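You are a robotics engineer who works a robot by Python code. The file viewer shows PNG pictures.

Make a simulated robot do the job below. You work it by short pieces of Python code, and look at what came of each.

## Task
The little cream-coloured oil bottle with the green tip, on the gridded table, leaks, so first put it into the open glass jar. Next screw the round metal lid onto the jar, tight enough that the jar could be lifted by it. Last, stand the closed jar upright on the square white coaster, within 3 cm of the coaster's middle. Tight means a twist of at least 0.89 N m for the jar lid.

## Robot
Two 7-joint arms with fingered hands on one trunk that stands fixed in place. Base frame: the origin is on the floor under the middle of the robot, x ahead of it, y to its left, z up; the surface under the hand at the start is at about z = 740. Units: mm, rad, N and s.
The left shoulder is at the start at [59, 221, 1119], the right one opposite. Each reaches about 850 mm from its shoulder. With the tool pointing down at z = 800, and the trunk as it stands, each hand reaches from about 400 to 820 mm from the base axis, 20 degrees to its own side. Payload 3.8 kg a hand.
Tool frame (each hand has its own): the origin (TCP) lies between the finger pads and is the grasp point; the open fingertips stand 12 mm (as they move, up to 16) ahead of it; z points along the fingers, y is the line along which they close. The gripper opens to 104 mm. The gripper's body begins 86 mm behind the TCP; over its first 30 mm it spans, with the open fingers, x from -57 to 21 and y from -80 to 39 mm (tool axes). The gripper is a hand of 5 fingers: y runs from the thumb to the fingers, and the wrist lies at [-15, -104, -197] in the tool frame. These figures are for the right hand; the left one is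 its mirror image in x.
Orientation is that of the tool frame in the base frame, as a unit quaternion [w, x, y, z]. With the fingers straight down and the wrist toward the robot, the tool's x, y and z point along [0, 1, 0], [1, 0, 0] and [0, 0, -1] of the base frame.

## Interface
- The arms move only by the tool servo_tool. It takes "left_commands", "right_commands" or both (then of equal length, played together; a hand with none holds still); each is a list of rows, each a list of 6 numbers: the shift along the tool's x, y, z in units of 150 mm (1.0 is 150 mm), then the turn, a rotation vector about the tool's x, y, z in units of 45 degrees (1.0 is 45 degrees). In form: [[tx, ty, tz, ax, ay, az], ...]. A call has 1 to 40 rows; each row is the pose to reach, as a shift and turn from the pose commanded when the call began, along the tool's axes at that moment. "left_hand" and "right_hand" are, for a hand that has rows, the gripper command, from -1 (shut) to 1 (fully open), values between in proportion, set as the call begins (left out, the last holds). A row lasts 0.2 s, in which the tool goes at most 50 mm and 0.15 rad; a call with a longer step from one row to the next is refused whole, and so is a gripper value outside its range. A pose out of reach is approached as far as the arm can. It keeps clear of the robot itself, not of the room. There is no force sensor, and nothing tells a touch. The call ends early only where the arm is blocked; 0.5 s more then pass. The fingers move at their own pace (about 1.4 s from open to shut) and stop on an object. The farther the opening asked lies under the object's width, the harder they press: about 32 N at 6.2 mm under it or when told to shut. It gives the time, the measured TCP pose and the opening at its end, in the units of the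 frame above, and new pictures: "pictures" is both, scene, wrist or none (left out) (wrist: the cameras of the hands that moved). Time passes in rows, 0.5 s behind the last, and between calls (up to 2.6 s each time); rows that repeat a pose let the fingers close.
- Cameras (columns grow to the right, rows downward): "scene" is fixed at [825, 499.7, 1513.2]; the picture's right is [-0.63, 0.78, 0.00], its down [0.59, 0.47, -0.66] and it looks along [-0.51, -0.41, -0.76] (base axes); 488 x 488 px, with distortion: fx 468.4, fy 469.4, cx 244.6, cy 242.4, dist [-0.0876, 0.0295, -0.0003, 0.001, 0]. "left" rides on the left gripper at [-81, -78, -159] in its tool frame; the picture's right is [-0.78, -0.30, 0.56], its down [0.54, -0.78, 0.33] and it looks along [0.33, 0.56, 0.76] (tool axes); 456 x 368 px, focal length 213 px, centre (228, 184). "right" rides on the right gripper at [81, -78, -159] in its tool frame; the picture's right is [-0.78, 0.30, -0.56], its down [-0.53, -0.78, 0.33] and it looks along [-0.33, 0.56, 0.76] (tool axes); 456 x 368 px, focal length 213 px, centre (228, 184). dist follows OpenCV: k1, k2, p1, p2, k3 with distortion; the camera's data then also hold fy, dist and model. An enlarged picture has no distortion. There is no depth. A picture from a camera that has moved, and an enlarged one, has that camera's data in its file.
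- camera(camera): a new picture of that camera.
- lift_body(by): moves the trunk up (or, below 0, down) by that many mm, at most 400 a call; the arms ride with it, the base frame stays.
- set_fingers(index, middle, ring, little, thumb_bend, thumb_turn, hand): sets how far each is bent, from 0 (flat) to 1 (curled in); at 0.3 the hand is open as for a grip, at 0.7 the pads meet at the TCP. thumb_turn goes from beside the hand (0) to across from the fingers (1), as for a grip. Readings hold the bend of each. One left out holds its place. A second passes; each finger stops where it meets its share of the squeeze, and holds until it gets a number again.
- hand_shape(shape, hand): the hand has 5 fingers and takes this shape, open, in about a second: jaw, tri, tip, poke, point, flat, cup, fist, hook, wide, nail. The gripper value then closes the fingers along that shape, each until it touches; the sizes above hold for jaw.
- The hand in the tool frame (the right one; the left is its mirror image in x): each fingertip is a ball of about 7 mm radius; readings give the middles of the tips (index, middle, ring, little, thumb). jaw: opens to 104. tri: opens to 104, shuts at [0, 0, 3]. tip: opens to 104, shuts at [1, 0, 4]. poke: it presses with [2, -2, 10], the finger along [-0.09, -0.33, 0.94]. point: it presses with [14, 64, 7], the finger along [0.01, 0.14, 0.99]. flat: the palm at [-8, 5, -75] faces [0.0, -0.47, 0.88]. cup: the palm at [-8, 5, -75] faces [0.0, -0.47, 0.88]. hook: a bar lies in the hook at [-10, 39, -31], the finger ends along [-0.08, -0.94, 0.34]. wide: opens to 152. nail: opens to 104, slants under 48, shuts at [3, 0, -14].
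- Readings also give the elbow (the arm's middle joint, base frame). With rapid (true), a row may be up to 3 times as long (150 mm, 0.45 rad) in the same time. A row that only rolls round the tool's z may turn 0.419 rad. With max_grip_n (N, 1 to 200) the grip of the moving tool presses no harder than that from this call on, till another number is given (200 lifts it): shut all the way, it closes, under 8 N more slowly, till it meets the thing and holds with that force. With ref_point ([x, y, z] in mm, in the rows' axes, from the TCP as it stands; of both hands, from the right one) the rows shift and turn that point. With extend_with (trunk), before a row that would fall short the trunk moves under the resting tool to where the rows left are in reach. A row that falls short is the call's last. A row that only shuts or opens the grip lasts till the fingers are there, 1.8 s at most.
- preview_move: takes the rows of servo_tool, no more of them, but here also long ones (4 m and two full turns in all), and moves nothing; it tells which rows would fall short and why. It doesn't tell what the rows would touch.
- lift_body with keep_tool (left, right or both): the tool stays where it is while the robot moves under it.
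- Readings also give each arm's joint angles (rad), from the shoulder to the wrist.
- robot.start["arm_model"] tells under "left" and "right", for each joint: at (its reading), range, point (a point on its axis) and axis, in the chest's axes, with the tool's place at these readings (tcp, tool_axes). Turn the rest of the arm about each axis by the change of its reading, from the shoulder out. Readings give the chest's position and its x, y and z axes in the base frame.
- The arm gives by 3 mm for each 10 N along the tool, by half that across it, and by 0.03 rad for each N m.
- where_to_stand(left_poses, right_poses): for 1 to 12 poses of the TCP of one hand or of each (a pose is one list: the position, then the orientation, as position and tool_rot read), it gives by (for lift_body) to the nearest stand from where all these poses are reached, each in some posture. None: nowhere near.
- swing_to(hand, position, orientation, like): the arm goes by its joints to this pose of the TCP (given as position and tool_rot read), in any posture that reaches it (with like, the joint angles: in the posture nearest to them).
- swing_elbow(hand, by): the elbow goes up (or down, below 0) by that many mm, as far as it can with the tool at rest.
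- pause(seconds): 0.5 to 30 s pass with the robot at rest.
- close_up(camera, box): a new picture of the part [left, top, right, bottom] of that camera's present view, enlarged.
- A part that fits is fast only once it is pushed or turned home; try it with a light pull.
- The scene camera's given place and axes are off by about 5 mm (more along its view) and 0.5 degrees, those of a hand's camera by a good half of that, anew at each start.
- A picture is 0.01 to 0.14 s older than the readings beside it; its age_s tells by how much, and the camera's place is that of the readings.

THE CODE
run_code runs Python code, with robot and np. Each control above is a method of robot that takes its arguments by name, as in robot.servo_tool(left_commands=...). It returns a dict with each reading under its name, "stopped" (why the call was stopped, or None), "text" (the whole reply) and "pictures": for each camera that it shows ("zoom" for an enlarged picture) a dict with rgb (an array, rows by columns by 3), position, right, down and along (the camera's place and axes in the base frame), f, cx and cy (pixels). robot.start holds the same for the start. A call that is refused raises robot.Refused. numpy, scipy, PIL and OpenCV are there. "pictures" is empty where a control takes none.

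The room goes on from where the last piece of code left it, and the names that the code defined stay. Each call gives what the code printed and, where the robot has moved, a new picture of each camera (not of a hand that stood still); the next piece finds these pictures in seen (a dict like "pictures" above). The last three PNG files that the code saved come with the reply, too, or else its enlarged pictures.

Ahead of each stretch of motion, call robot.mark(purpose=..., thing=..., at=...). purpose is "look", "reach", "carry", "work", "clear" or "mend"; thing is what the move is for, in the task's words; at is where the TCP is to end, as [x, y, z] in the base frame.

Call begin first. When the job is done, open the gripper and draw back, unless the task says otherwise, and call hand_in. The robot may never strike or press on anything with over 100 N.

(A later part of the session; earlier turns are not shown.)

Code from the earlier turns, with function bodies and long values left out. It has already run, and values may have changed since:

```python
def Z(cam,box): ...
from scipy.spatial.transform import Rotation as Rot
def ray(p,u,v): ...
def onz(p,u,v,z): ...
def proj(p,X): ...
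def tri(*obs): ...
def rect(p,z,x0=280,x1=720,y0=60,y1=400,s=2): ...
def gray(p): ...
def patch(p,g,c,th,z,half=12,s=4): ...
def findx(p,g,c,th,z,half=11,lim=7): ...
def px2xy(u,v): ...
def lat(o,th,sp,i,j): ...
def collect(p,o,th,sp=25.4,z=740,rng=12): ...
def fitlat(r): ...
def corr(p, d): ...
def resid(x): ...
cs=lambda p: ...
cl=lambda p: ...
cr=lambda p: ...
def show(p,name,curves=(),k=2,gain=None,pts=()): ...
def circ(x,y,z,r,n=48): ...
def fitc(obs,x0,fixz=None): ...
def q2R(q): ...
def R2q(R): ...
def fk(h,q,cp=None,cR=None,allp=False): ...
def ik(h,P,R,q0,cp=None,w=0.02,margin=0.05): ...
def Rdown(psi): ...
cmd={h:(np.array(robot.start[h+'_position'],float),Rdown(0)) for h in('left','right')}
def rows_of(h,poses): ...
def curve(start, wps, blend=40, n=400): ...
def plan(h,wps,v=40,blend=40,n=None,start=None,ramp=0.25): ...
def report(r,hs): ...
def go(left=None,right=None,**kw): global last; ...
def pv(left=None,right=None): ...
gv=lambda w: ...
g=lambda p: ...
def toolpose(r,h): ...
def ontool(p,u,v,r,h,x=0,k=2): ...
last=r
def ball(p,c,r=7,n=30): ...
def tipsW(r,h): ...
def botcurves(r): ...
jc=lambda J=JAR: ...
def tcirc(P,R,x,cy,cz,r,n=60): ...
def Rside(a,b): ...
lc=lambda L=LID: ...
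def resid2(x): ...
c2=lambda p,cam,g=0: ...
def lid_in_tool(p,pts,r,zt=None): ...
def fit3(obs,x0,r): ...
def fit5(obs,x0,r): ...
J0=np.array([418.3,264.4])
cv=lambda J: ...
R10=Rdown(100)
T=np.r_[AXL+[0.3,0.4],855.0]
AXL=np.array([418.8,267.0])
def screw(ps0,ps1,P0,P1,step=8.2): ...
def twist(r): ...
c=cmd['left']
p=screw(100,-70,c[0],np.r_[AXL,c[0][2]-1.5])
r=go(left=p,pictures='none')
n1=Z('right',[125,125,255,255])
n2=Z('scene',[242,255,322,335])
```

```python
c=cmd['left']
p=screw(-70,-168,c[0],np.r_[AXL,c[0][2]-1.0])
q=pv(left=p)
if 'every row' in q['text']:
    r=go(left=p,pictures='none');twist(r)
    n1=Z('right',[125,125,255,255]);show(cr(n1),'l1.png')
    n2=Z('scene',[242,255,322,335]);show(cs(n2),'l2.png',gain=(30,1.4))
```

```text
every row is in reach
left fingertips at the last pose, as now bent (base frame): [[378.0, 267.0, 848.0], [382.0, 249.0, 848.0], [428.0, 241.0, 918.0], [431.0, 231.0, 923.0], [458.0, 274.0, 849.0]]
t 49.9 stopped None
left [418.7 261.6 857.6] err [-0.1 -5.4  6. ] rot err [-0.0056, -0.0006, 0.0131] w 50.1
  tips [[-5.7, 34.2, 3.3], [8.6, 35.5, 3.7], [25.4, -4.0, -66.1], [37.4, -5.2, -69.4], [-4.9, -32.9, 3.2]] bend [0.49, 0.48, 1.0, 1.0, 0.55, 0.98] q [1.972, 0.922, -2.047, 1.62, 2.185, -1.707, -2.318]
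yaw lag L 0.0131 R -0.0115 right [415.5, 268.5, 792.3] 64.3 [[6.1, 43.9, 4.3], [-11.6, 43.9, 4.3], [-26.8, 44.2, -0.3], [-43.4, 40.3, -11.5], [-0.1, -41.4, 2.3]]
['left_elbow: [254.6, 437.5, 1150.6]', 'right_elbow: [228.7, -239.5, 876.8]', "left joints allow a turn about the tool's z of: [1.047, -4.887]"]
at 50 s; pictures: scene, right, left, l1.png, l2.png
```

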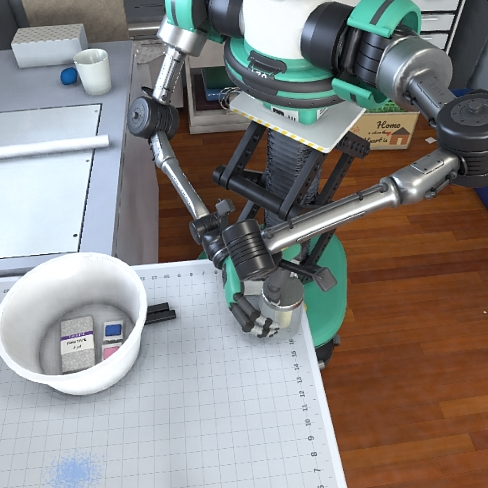

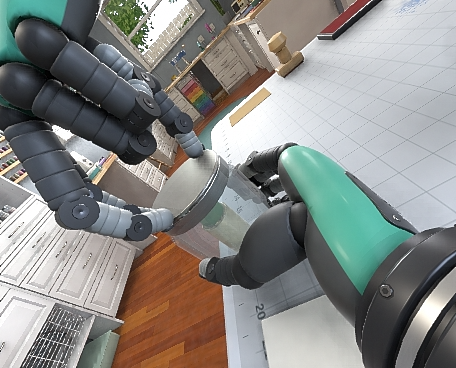

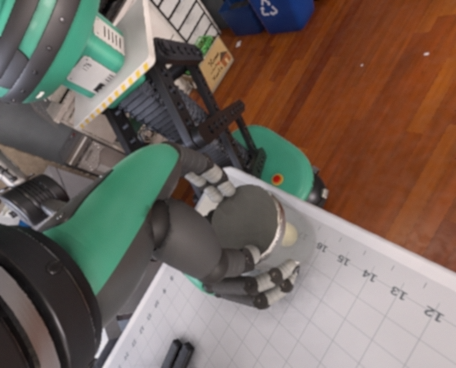

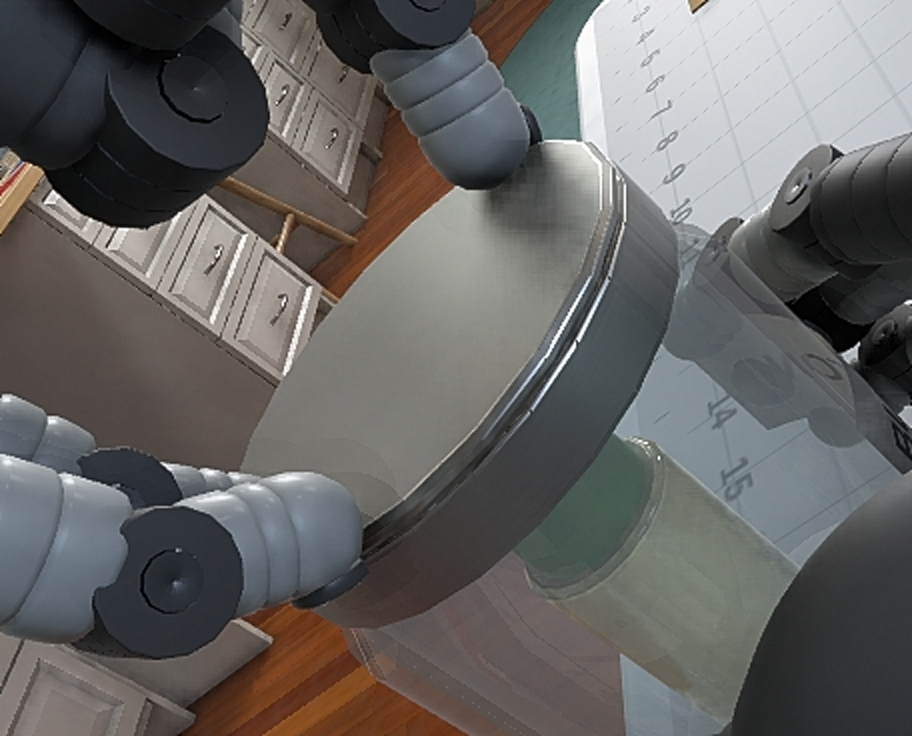

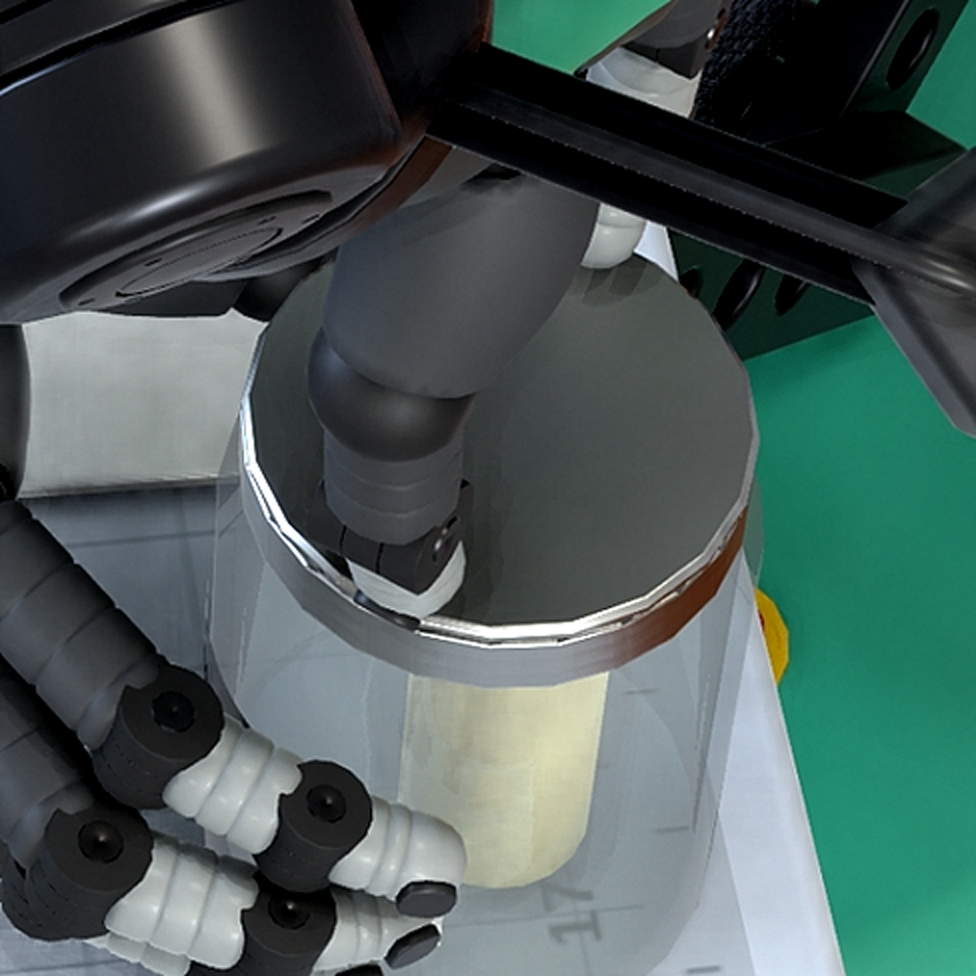

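```python
robot.mark(purpose='mend',thing='round metal lid',at=[*AXL,848.5])
c=cmd['left']
p=[c,c]+screw(-168,-115,c[0],np.r_[AXL,848.3])
q=pv(left=p)
if 'every row' in q['text']:
    r=go(left=p,left_hand=gv(90),pictures='none');twist(r)
    n1=Z('right',[125,125,255,255]);show(cr(n1),'l1.png')
    n2=Z('scene',[242,255,322,335]);show(cs(n2),'l2.png',gain=(30,1.4))
    n3=Z('left',[190,170,320,290]);show(cl(n3),'l3.png',curves=[circ(*AXL,849.4,35.7)])
    print(tipsW(r,'left'))
```

```text
every row is in reach
left fingertips at the last pose, as now bent (base frame): [[399.0, 238.0, 845.0], [411.0, 230.0, 845.0], [444.0, 259.0, 915.0], [454.0, 255.0, 919.0], [428.0, 298.0, 846.0]]
t 53.2 stopped None
left [417.6 265.4 848.6] err [-1.2 -1.6  0.3] rot err [0.0009, 0.0039, -0.0012] w 89.6
  tips [[-8.6, 51.5, 4.2], [9.2, 52.4, 5.0], [24.8, -8.3, -56.4], [35.5, -8.9, -60.9], [-0.2, -52.8, 3.6]] bend [0.36, 0.36, 0.95, 0.96, 0.36, 0.98] q [1.965, 1.203, -2.053, 1.745, 2.276, -1.302, -1.679]
yaw lag L -0.0012 R 0.0014 right [415.5, 268.1, 792.6] 63.9 [[6.1, 43.9, 4.3], [-11.6, 43.9, 4.3], [-26.8, 44.2, -0.3], [-43.4, 40.3, -11.5], [-0.1, -41.4, 2.3]]
['left_elbow: [187.9, 484.8, 1137.5]', 'right_elbow: [234.1, -241.9, 885.2]', "left joints allow a turn about the tool's z of: [1.92, -3.84]"]
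[array([387.97, 222.4 , 844.48]), array([403.71, 214.04, 843.61]), array([443.8 , 262.36, 904.9 ]), array([453.76, 258.37, 909.35]), array([439.78, 313.31, 844.95])]
at 53 s; pictures: scene, left, l1.png, l2.png, l3.png
```

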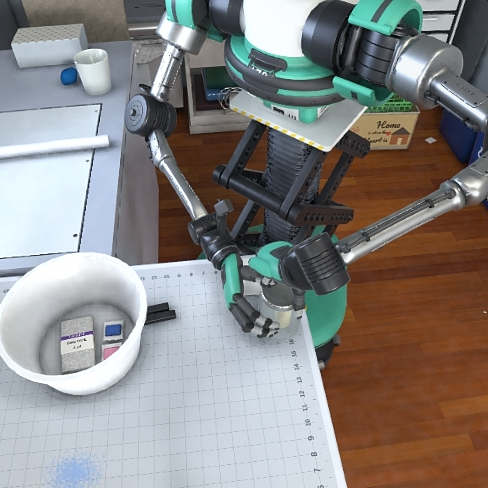

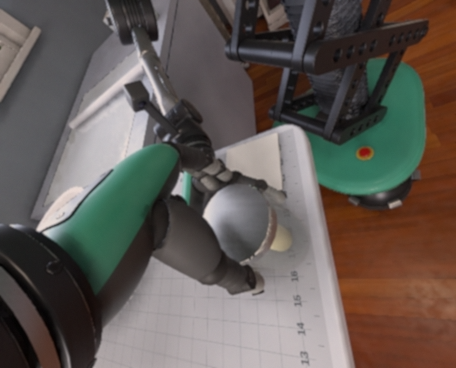

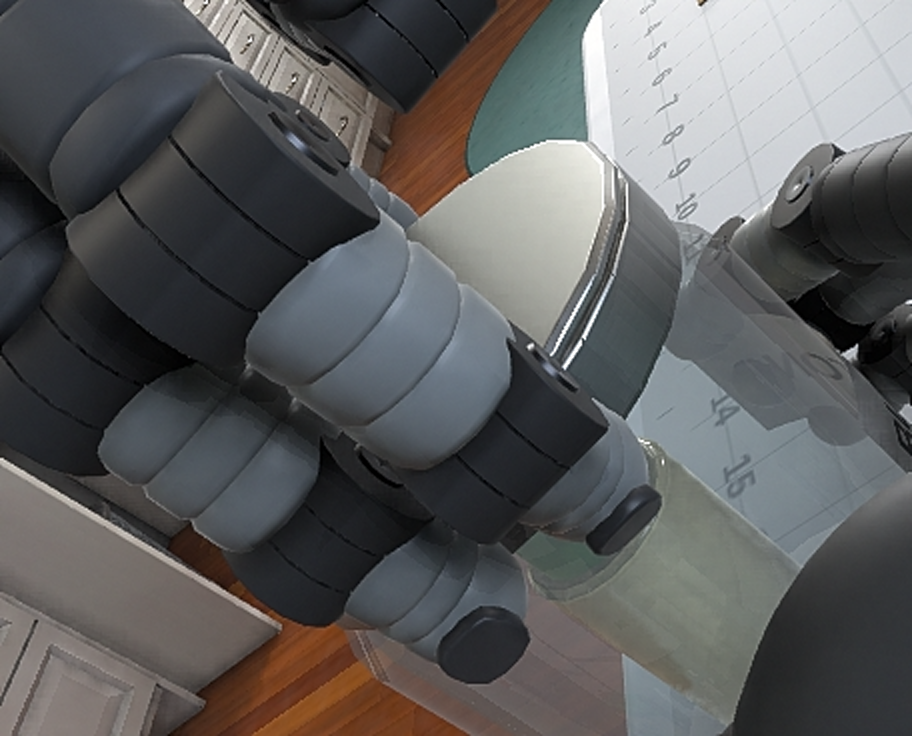

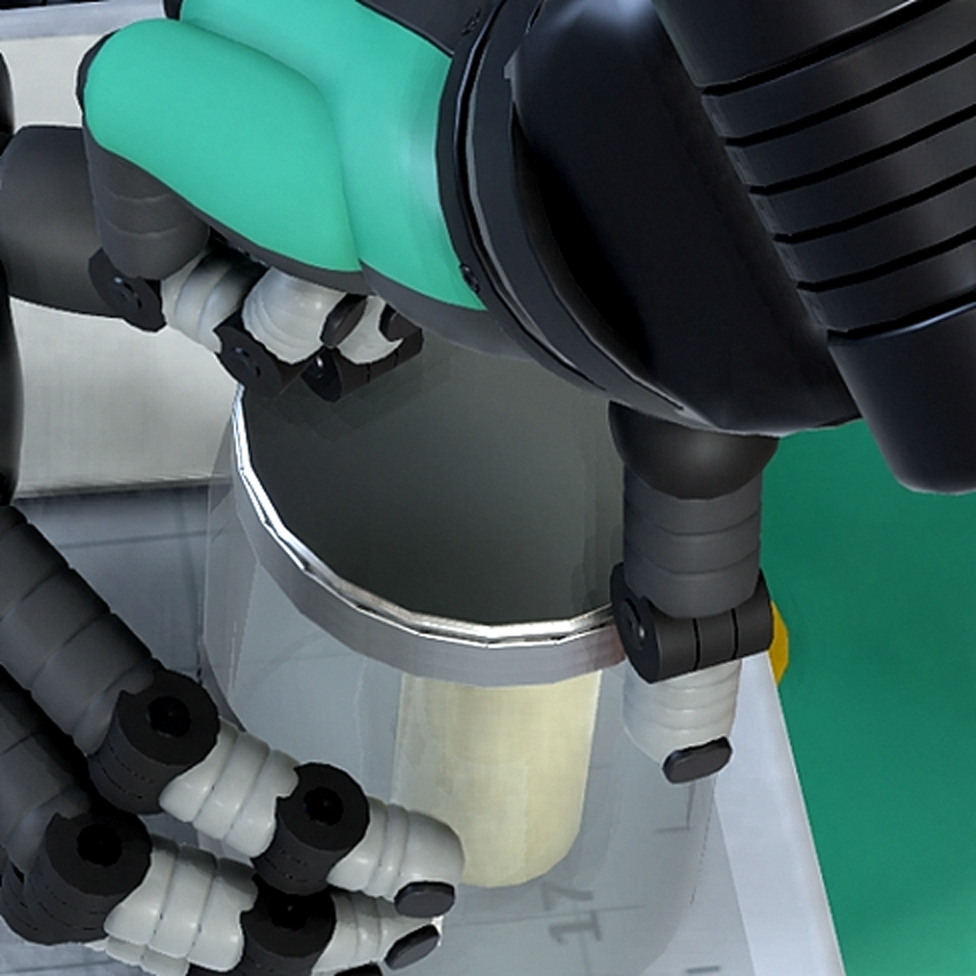

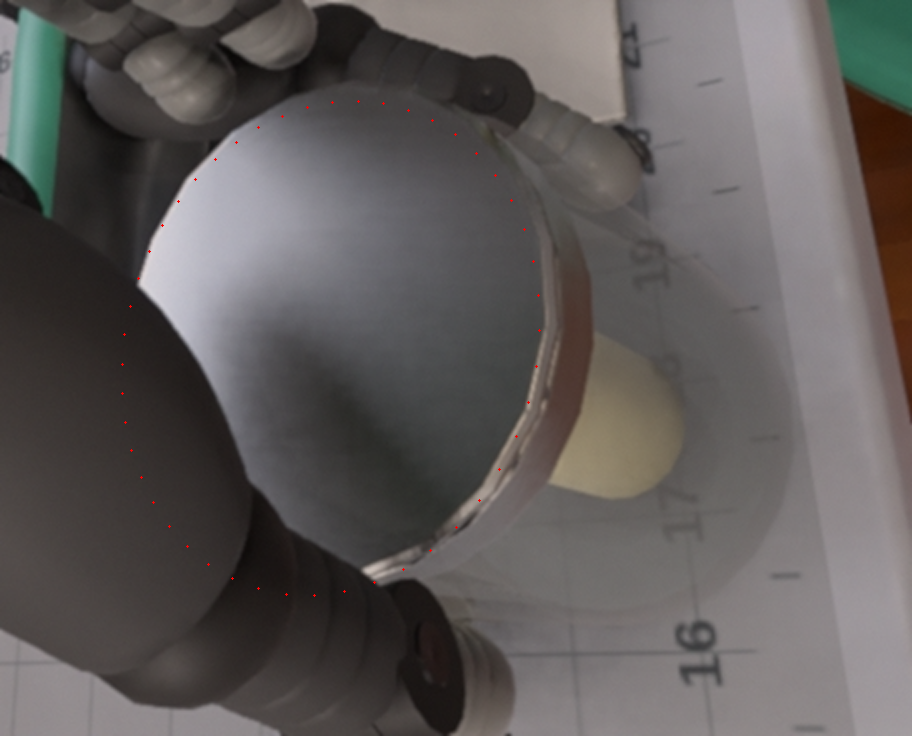

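```python
robot.mark(purpose='work',thing='round metal lid',at=[418,265.4,848.5])
c=cmd['left']
r=go(left=[c],left_hand=-1,max_grip_n=200,pictures='none');twist(r)
print([(t,np.linalg.norm(t[:2]-[418,265.4]).round(1)) for t in tipsW(r,'left')])
base=r;nA=Z('right',[125,125,255,255])
p=[c,c]+[(c[0],Rdown(-115-a)) for a in(2,5,8,10.5,12)]
r=go(left=p,pictures='none');twist(r)
print([(t,np.linalg.norm(t[:2]-[418,265.4]).round(1)) for t in tipsW(r,'left')])
nB=Z('right',[125,125,255,255]);show(nA,'l1.png');show(nB,'l2.png')
n3=Z('left',[190,170,320,290]);show(cl(n3),'l3.png')
```

```text
t 54.5 stopped None
left [419.2 266.4 848.4] err [ 0.4 -0.6  0.1] rot err [0.0024, 0.0015, -0.0051] w 66.9
  tips [[-9.3, 39.8, 3.3], [8.9, 39.6, 3.8], [24.6, -7.6, -57.8], [36.1, -7.7, -63.4], [2.5, -40.7, 3.1]] bend [0.45, 0.45, 0.97, 0.98, 0.44, 1.0] q [1.967, 1.203, -2.053, 1.744, 2.276, -1.304, -1.682]
yaw lag L -0.0051 R 0.0026 right [415.3, 268.2, 792.6] 63.9 [[6.1, 43.9, 4.3], [-11.6, 43.9, 4.3], [-26.8, 44.2, -0.3], [-43.4, 40.3, -11.5], [-0.1, -41.4, 2.3]]
['left_elbow: [188.2, 484.4, 1138.5]', 'right_elbow: [234.1, -241.9, 885.2]', "left joints allow a turn about the tool's z of: [1.92, -3.84]"]
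[(array([393.78, 234.4 , 845.06]), np.float64(39.3)), (array([410.32, 226.8 , 844.52]), np.float64(39.4)), (array([444.78, 262.62, 906.15]), np.float64(26.9)), (array([455.22, 257.79, 911.73]), np.float64(38.0)), (array([438.85, 302.14, 845.36]), np.float64(42.2))]
t 56.2 stopped None
left [418.5 265.6 849.5] err [-0.3 -1.4  1.2] rot err [-0.0032, -0.0032, 0.0111] w 56.4
  tips [[-6.5, 39.2, 3.8], [10.5, 38.0, 3.6], [25.1, -4.5, -65.3], [37.6, -4.7, -69.8], [-4.7, -41.3, 3.2]] bend [0.45, 0.47, 1.0, 1.0, 0.51, 0.97] q [1.939, 1.136, -2.026, 1.691, 2.276, -1.407, -1.829]
yaw lag L 0.0111 R -0.0093 right [416.1, 269.7, 793.8] 63.8 [[6.4, 43.1, 3.9], [-9.7, 44.2, 4.3], [-27.1, 43.0, -0.2], [-43.4, 40.3, -11.5], [1.2, -42.6, 2.4]]
['left_elbow: [203.9, 477.9, 1134.5]', 'right_elbow: [227.0, -239.7, 884.6]', "left joints allow a turn about the tool's z of: [1.745, -4.014]"]
[(array([390.04, 237.87, 845.7 ]), np.float64(39.2)), (array([404.44, 228.76, 845.97]), np.float64(39.1)), (array([441.17, 254.55, 914.91]), np.float64(25.6)), (array([451.34, 247.31, 919.46]), np.float64(37.9)), (array([439.21, 301.63, 846.25]), np.float64(42.0))]
at 56 s; pictures: scene, left, l1.png, l2.png, l3.png
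```

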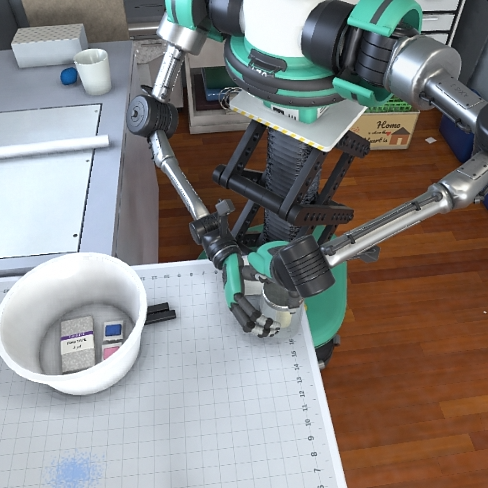

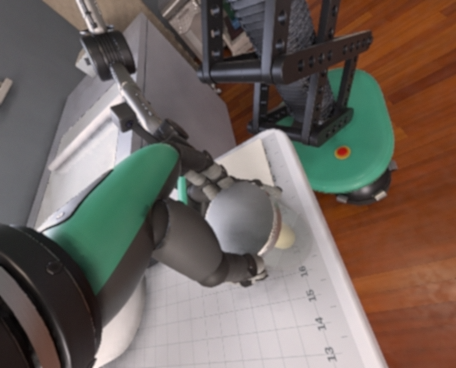

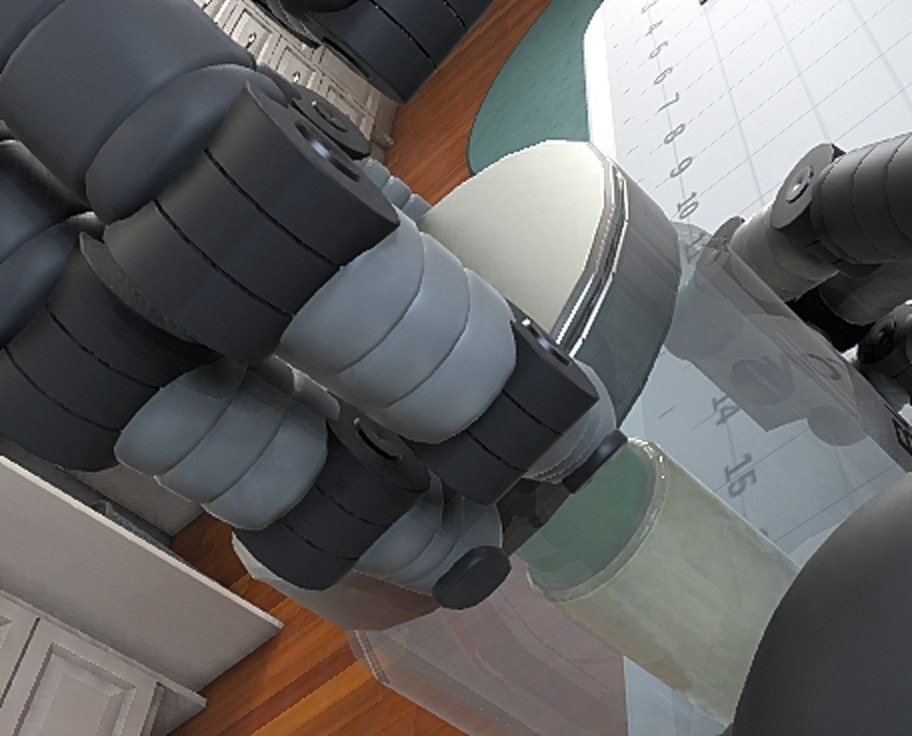

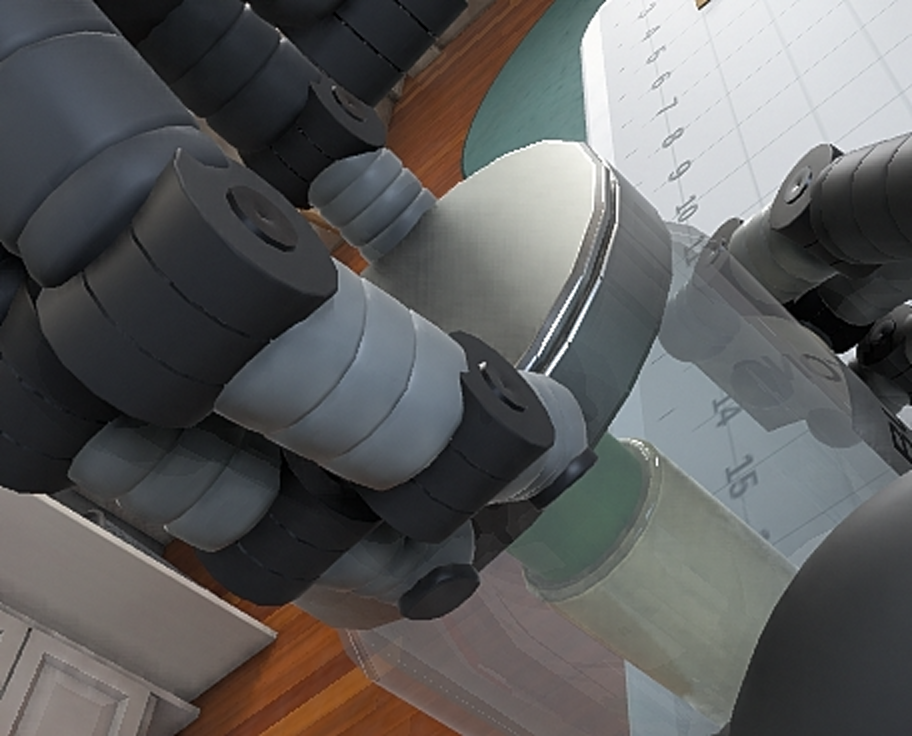

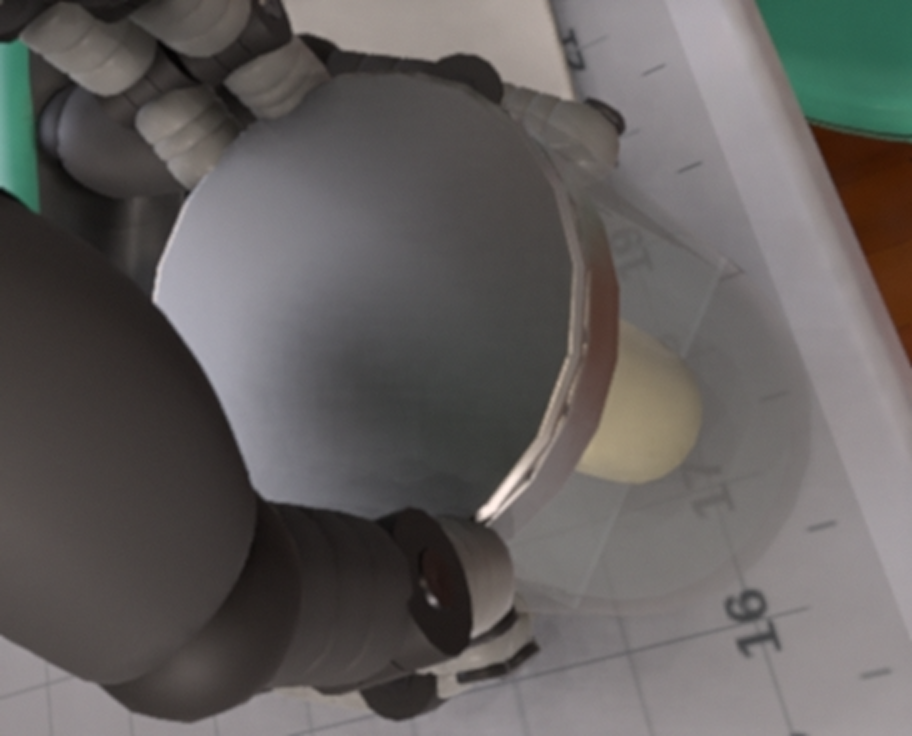

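```python
c=cmd['left']
p=[(c[0]+[0,0,-0.5*a/10],Rdown(-127-a)) for a in(2,5,8,10)]
r=go(left=p,pictures='none');twist(r)
print([(t,np.linalg.norm(t[:2]-[418,265.4]).round(1)) for t in tipsW(r,'left')])
nC=Z('right',[125,125,255,255]);show(nC,'l2.png')
n3=Z('left',[190,170,320,290]);show(cl(n3),'l3.png')
```

```text
t 57.3 stopped None
left [418.9 263.7 848.9] err [ 0.1 -3.3  1.1] rot err [-0.0008, -0.0018, 0.0255] w 55.7
  tips [[-7.1, 40.0, 4.1], [11.1, 36.7, 4.1], [25.1, -4.5, -65.3], [37.6, -4.7, -69.8], [-3.0, -39.4, 3.4]] bend [0.45, 0.47, 1.0, 1.0, 0.51, 0.98] q [1.974, 1.075, -2.063, 1.662, 2.283, -1.478, -1.946]
yaw lag L 0.0255 R -0.0214 right [416.3, 269.7, 793.3] 63.8 [[6.4, 43.1, 3.9], [-9.7, 44.2, 4.3], [-27.1, 43.0, -0.2], [-43.4, 40.3, -11.5], [1.9, -42.8, 2.9]]
['left_elbow: [219.8, 467.3, 1142.3]', 'right_elbow: [221.8, -238.0, 873.2]', "left joints allow a turn about the tool's z of: [1.571, -4.189]"]
[(array([385.39, 240.75, 844.76]), np.float64(40.9)), (array([400.49, 230.07, 844.79]), np.float64(39.4)), (array([439.57, 248.99, 914.25]), np.float64(27.1)), (array([448.46, 240.21, 918.77]), np.float64(39.5)), (array([444.93, 293.44, 845.52]), np.float64(38.9))]
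at 57 s; pictures: scene, left, l2.png, l3.png
```

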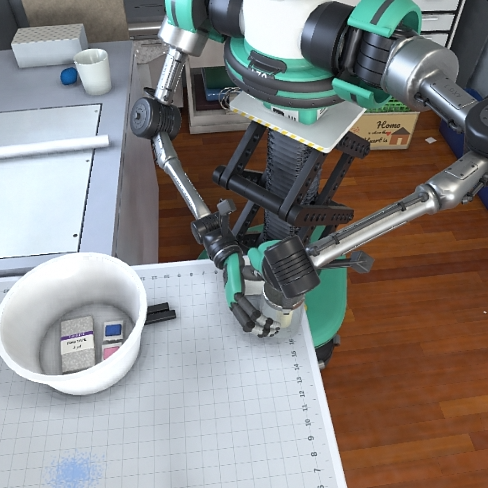

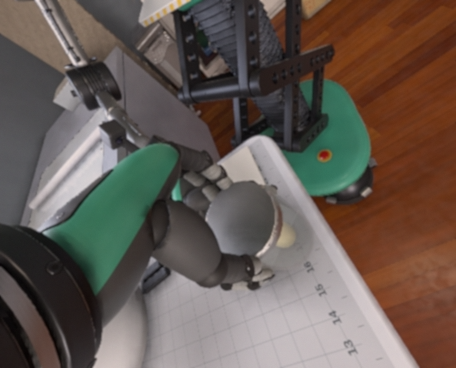

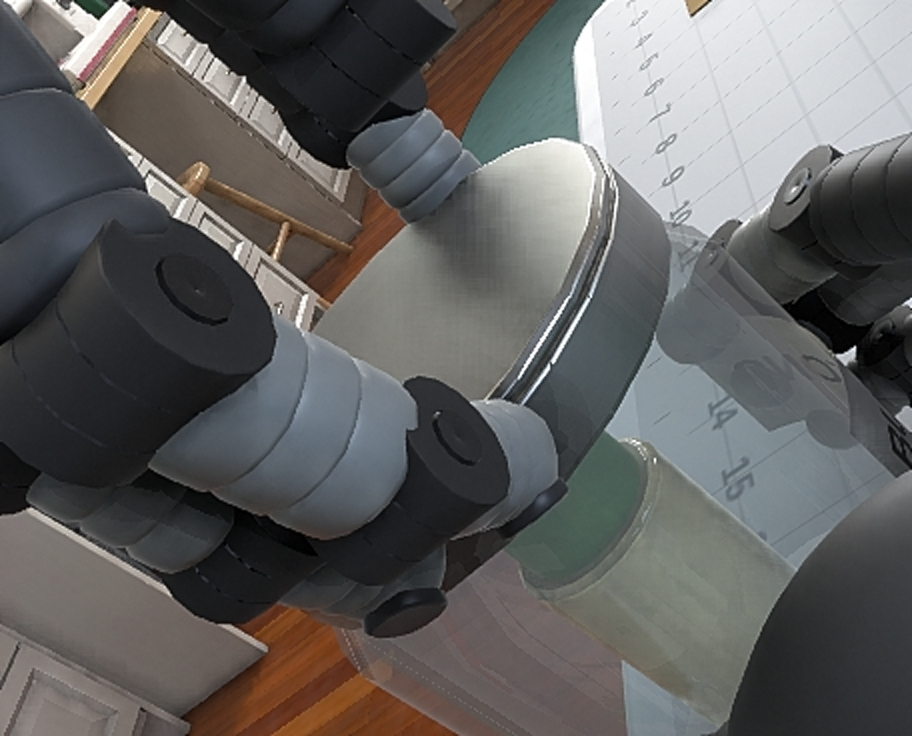

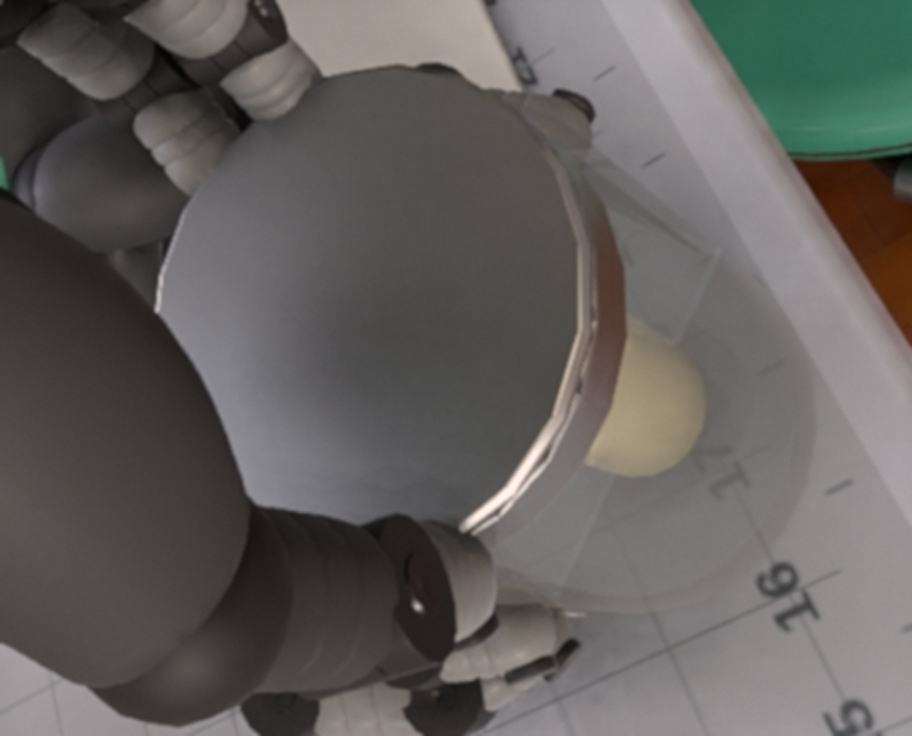

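```python
c=cmd['left']
p=[(c[0]+[0,0,-0.3*a/10],Rdown(-137-a)) for a in(2,5,8,10)]
r=go(left=p,pictures='none');twist(r)
print([(t,np.linalg.norm(t[:2]-[418,265.4]).round(1)) for t in tipsW(r,'left')])
nD=Z('right',[125,125,255,255]);show(nD,'l2.png')
n3=Z('left',[190,170,320,290]);show(cl(n3),'l3.png')
```

```text
t 58.3 stopped None
left [419.4 263.4 849.4] err [ 0.6 -3.6  1.9] rot err [-0.0054, -0.0016, 0.0318] w 55.2
  tips [[-7.1, 40.0, 4.1], [9.8, 38.1, 3.0], [25.1, -4.5, -65.3], [37.6, -4.7, -69.8], [-0.5, -39.8, 2.7]] bend [0.45, 0.48, 1.0, 1.0, 0.51, 1.0] q [1.953, 1.023, -2.044, 1.628, 2.26, -1.555, -2.065]
yaw lag L 0.0318 R -0.0283 right [415.1, 269.7, 792.2] 64.5 [[6.4, 43.1, 3.9], [-9.7, 42.9, 3.7], [-27.1, 43.0, -0.2], [-43.4, 40.3, -11.5], [1.9, -42.8, 2.9]]
['left_elbow: [231.7, 459.0, 1140.3]', 'right_elbow: [221.2, -237.0, 869.6]', "left joints allow a turn about the tool's z of: [1.396, -4.363]"]
[(array([382.51, 246.37, 845.33]), np.float64(40.3)), (array([393.72, 233.58, 846.52]), np.float64(40.0)), (array([437.32, 245.72, 914.83]), np.float64(27.6)), (array([444.61, 235.59, 919.39]), np.float64(40.0)), (array([451.79, 286.52, 846.63]), np.float64(39.9))]
at 58 s; pictures: scene, left, l2.png, l3.png
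```

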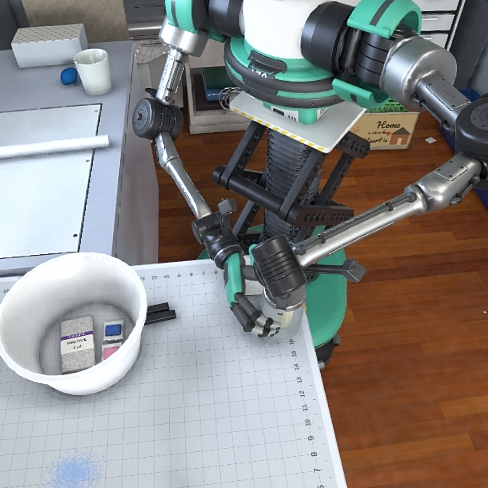

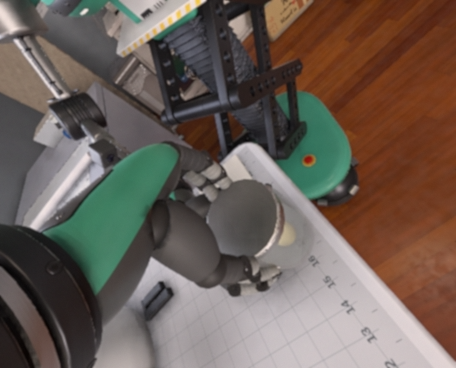

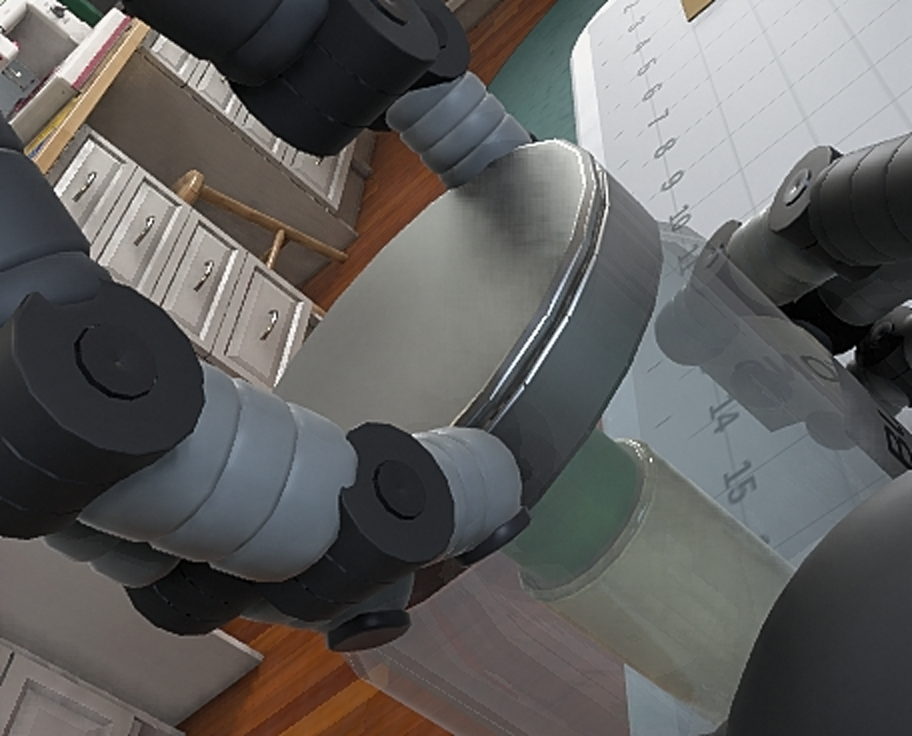

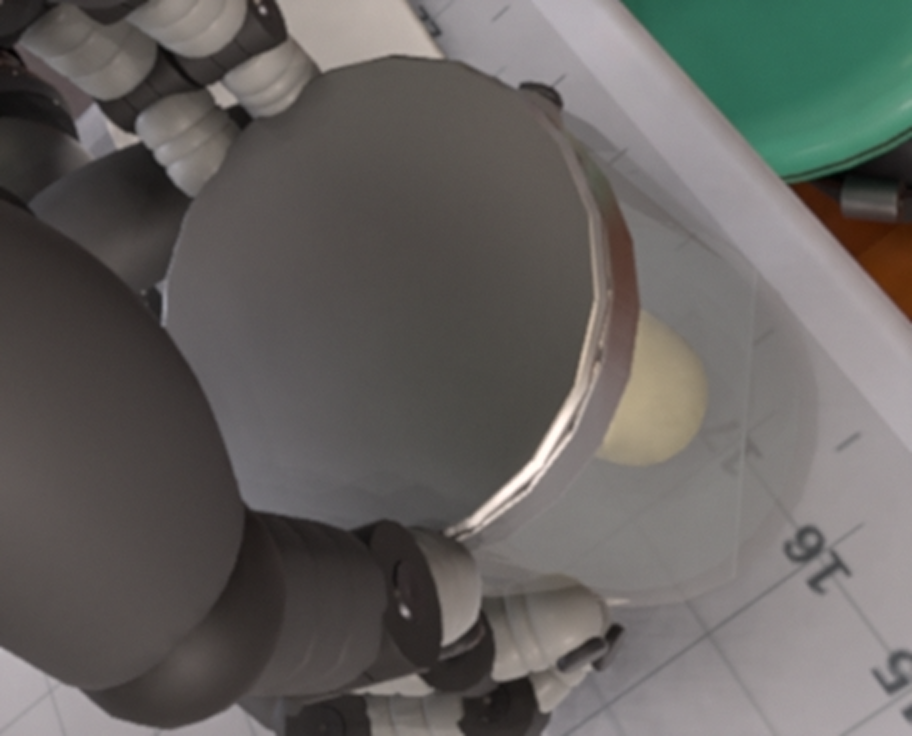

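```python
c=cmd['left']
p=[(c[0]+[0,0,-0.5*a/9],Rdown(-147-a)) for a in(2,4.5,7,9)]
r=go(left=p,pictures='none');twist(r)
print([(t,np.linalg.norm(t[:2]-[418,265.4]).round(1)) for t in tipsW(r,'left')])
nE=Z('right',[125,125,255,255]);show(nE,'l2.png')
n3=Z('left',[190,170,320,290]);show(cl(n3),'l3.png')
n2=Z('scene',[242,270,322,350]);show(cs(n2),'l1.png',gain=(30,1.4))
```

```text
t 59.6 stopped None
left [412.8 259.  853.9] err [-6.  -8.   6.9] rot err [-0.009, 0.0082, -0.003] w 15.8
  tips [[-7.6, 15.3, 2.9], [7.9, 12.9, 1.8], [25.1, -4.5, -65.3], [37.6, -4.7, -69.8], [9.0, 8.2, -8.4]] bend [0.65, 0.67, 1.0, 1.0, 0.67, 1.0] q [1.948, 0.977, -2.028, 1.635, 2.225, -1.639, -2.175]
yaw lag L -0.0030 R -0.0049 right [417.6, 274.7, 796.0] 61.8 [[5.0, 48.8, 3.6], [-10.5, 47.5, 3.8], [-28.3, 45.3, 0.0], [-43.4, 40.3, -11.5], [9.3, -36.8, 5.0]]
['left_elbow: [243.9, 446.8, 1141.8]', 'right_elbow: [234.5, -234.7, 880.9]', "left joints allow a turn about the tool's z of: [1.222, -4.538]"]
[(array([395.71, 259.75, 851.13]), np.float64(23.0)), (array([404.18, 246.55, 852.28]), np.float64(23.4)), (array([427.59, 238.44, 919.27]), np.float64(28.6)), (array([432.86, 227.13, 923.83]), np.float64(41.1)), (array([409.  , 247.53, 862.43]), np.float64(20.0))]
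at 60 s; pictures: scene, right, left, l2.png, l3.png, l1.png
```

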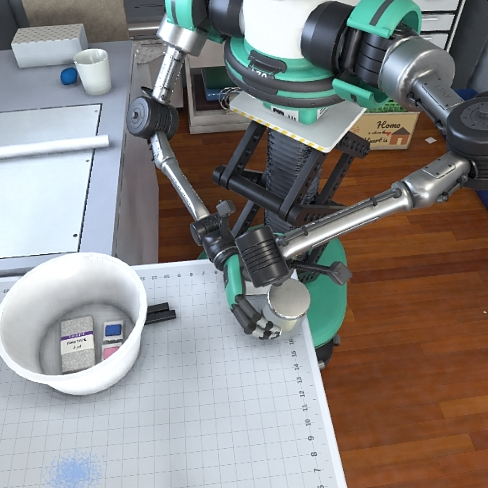

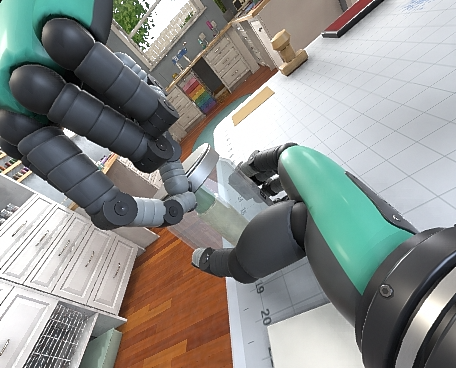

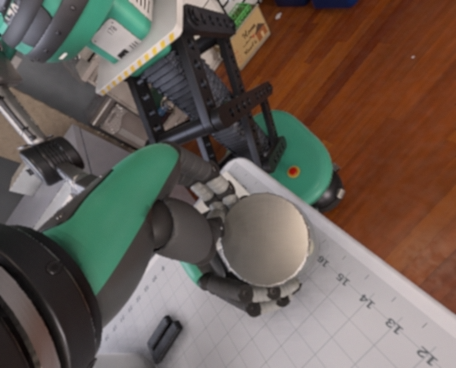

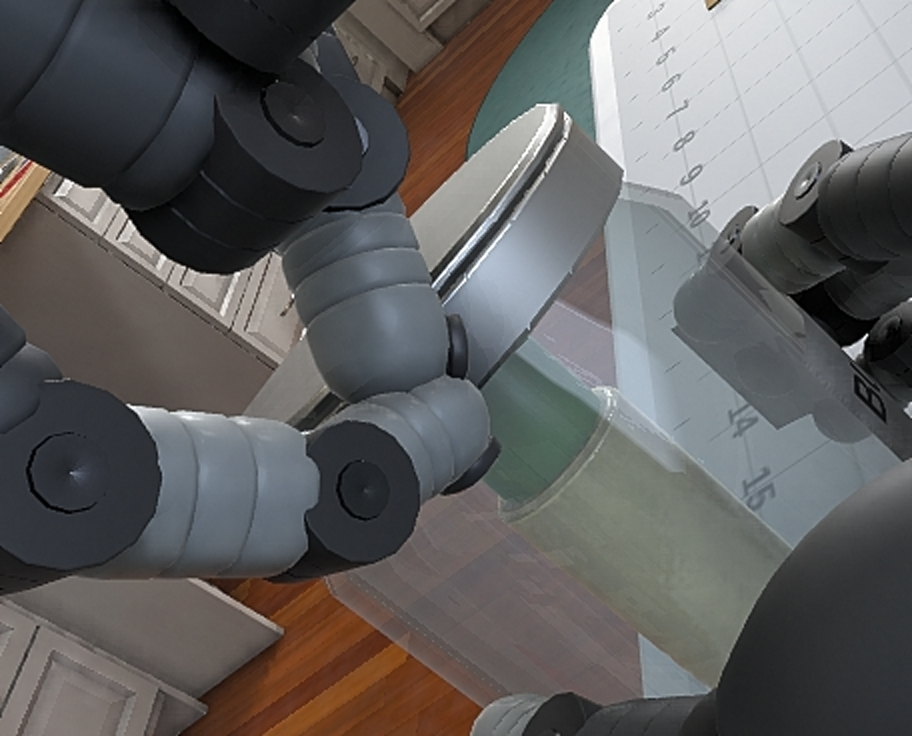

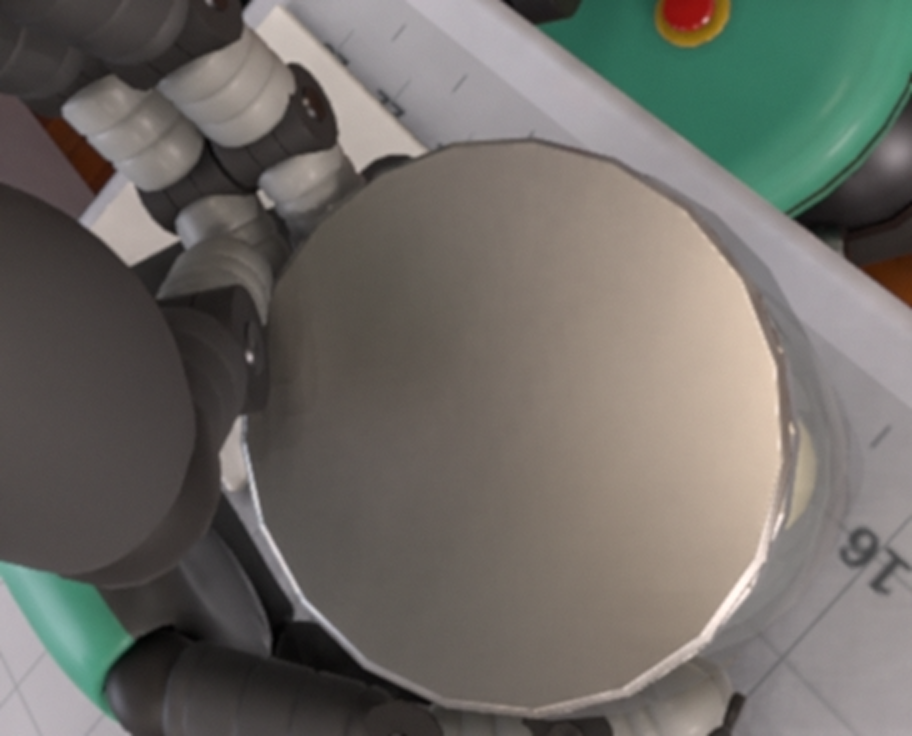

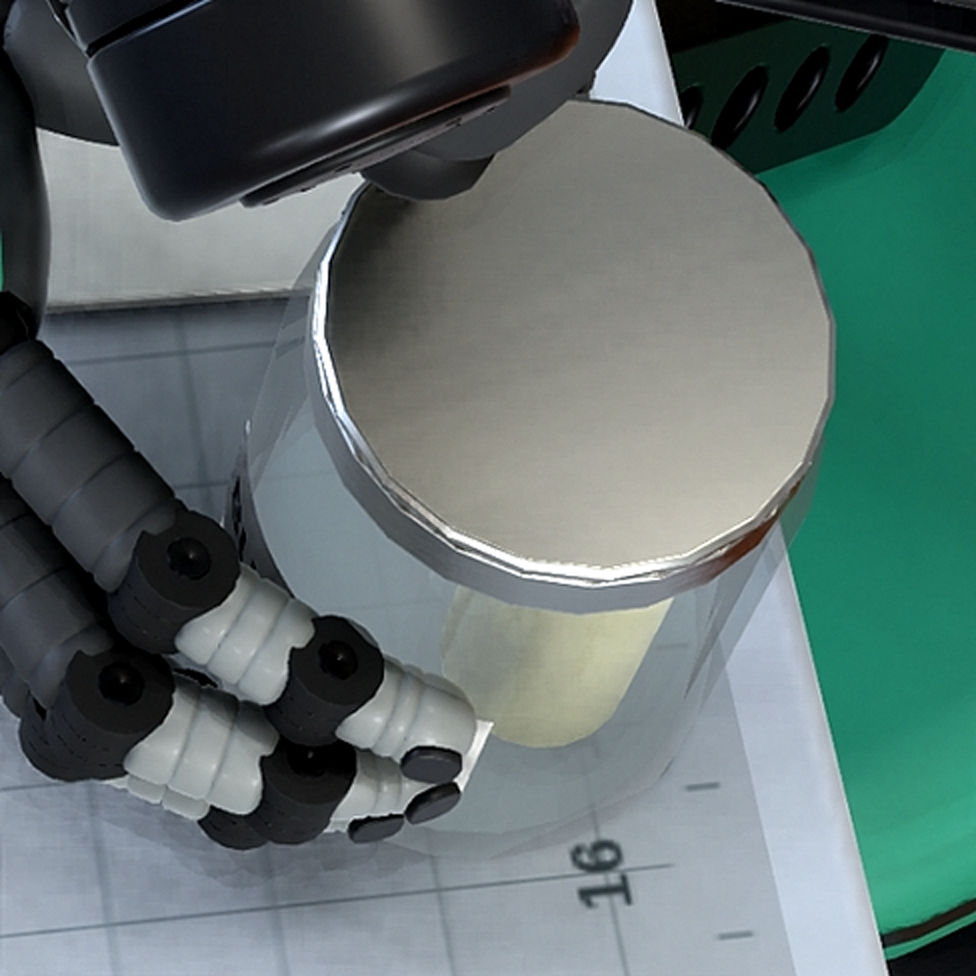

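```python
lo_l=(cl(n3),[(447,146),(530,142),(612,163),(685,210),(741,280),(775,365),(779,455),(766,535),(742,590),(700,645),(620,695),(528,706),(440,697),(362,660),(302,598),(263,520),(250,435)],2)
lo_s=(cs(n2),[(620,103),(695,135),(758,183),(803,247),(830,320),(828,392),(805,458),(758,516),(690,555),(612,568),(530,560),(455,527),(390,470),(345,400),(327,320),(335,250)],2)
lo_r=(cr(nE),[(540,105),(490,140),(415,213),(553,125),(500,205),(435,275),(250,398)],2)
q,e=fit5([lo_l,lo_s,lo_r],[432,285,855],35.7);print(q,e,'tilt',np.degrees(np.arctan(np.hypot(q[3],q[4])/100)),'toward',np.degrees(np.arctan2(-q[4],-q[3])))
nrm=np.array([-q[3],-q[4],100]);nrm/=np.linalg.norm(nrm);B=q[:3]-109*nrm;print('base centre',B)
print(tipsW(last,'right'));print(cmd['left'][0],cmd['right'][0])
```

```text
[427.02 286.65 854.77  -8.54 -16.59] 0.45 tilt 10.568861686082109 toward 62.75871405953764
base centre [417.87 268.88 747.62]
[array([463.34, 292.32, 800.08]), array([462.91, 289.01, 784.89]), array([462.8 , 281.22, 768.29]), array([461.88, 265.98, 755.96]), array([380.33, 271.32, 804.07])]
[418.8 267.  847. ] [416.86 268.58 792.58]
at 60 s; pictures: none, as the robot has not moved
```

```python
c=cmd['left']
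robot.mark(purpose='mend',thing='glass jar',at=[400,238,900])
p=[(c[0]+d,c[1]) for d in np.array([[-1.5,-2,1.5],[-4,-6,4],[-7,-11,6.5],[-10,-16,8],[-13,-21,10],[-16,-25,14],[-18,-28,24],[-19,-29,40],[-19,-29,50],[-19,-29,53]])]
q=pv(left=p)
if 'every row' in q['text']:
    r=go(left=p,pictures='none');twist(r)
    nE=Z('right',[125,125,275,300]);show(cr(nE),'l2.png',curves=cv(np.array([418.3,266.5])))
    n2=Z('scene',[242,270,322,350]);show(cs(n2),'l1.png',gain=(30,1.4),curves=cv(np.array([418.3,266.5])))
    n3=Z('left',[190,160,340,310]);show(cl(n3),'l3.png',curves=cv(np.array([418.3,266.5])))
```

```text
every row is in reach
left fingertips at the last pose, as now bent (base frame): [[382.0, 238.0, 898.0], [391.0, 224.0, 899.0], [414.0, 216.0, 967.0], [420.0, 206.0, 971.0], [396.0, 225.0, 909.0]]
t 62.1 stopped None
left [399.  236.5 899.4] err [-0.8 -1.5 -0.6] rot err [0.0006, -0.0028, -0.003] w 0.0
  tips [[-4.8, -9.6, -2.8], [8.1, 10.9, 5.0], [25.1, -4.5, -65.3], [37.6, -4.7, -69.8], [7.8, 8.4, -3.8]] bend [0.76, 0.65, 1.0, 1.0, 0.76, 1.0] q [2.037, 0.995, -2.0, 1.751, 2.271, -1.662, -2.051]
yaw lag L -0.0030 R -0.0031 right [416.9, 266.2, 794.3] 61.8 [[5.3, 47.9, 2.7], [-11.9, 46.1, 3.8], [-27.5, 43.8, -0.1], [-43.7, 39.9, -11.8], [9.8, -38.3, 4.2]]
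['left_elbow: [236.0, 453.5, 1160.3]', 'right_elbow: [236.4, -240.5, 887.6]', "left joints allow a turn about the tool's z of: [1.396, -2.443]"]
at 62 s; pictures: scene, right, left, l2.png, l1.png, l3.png
```

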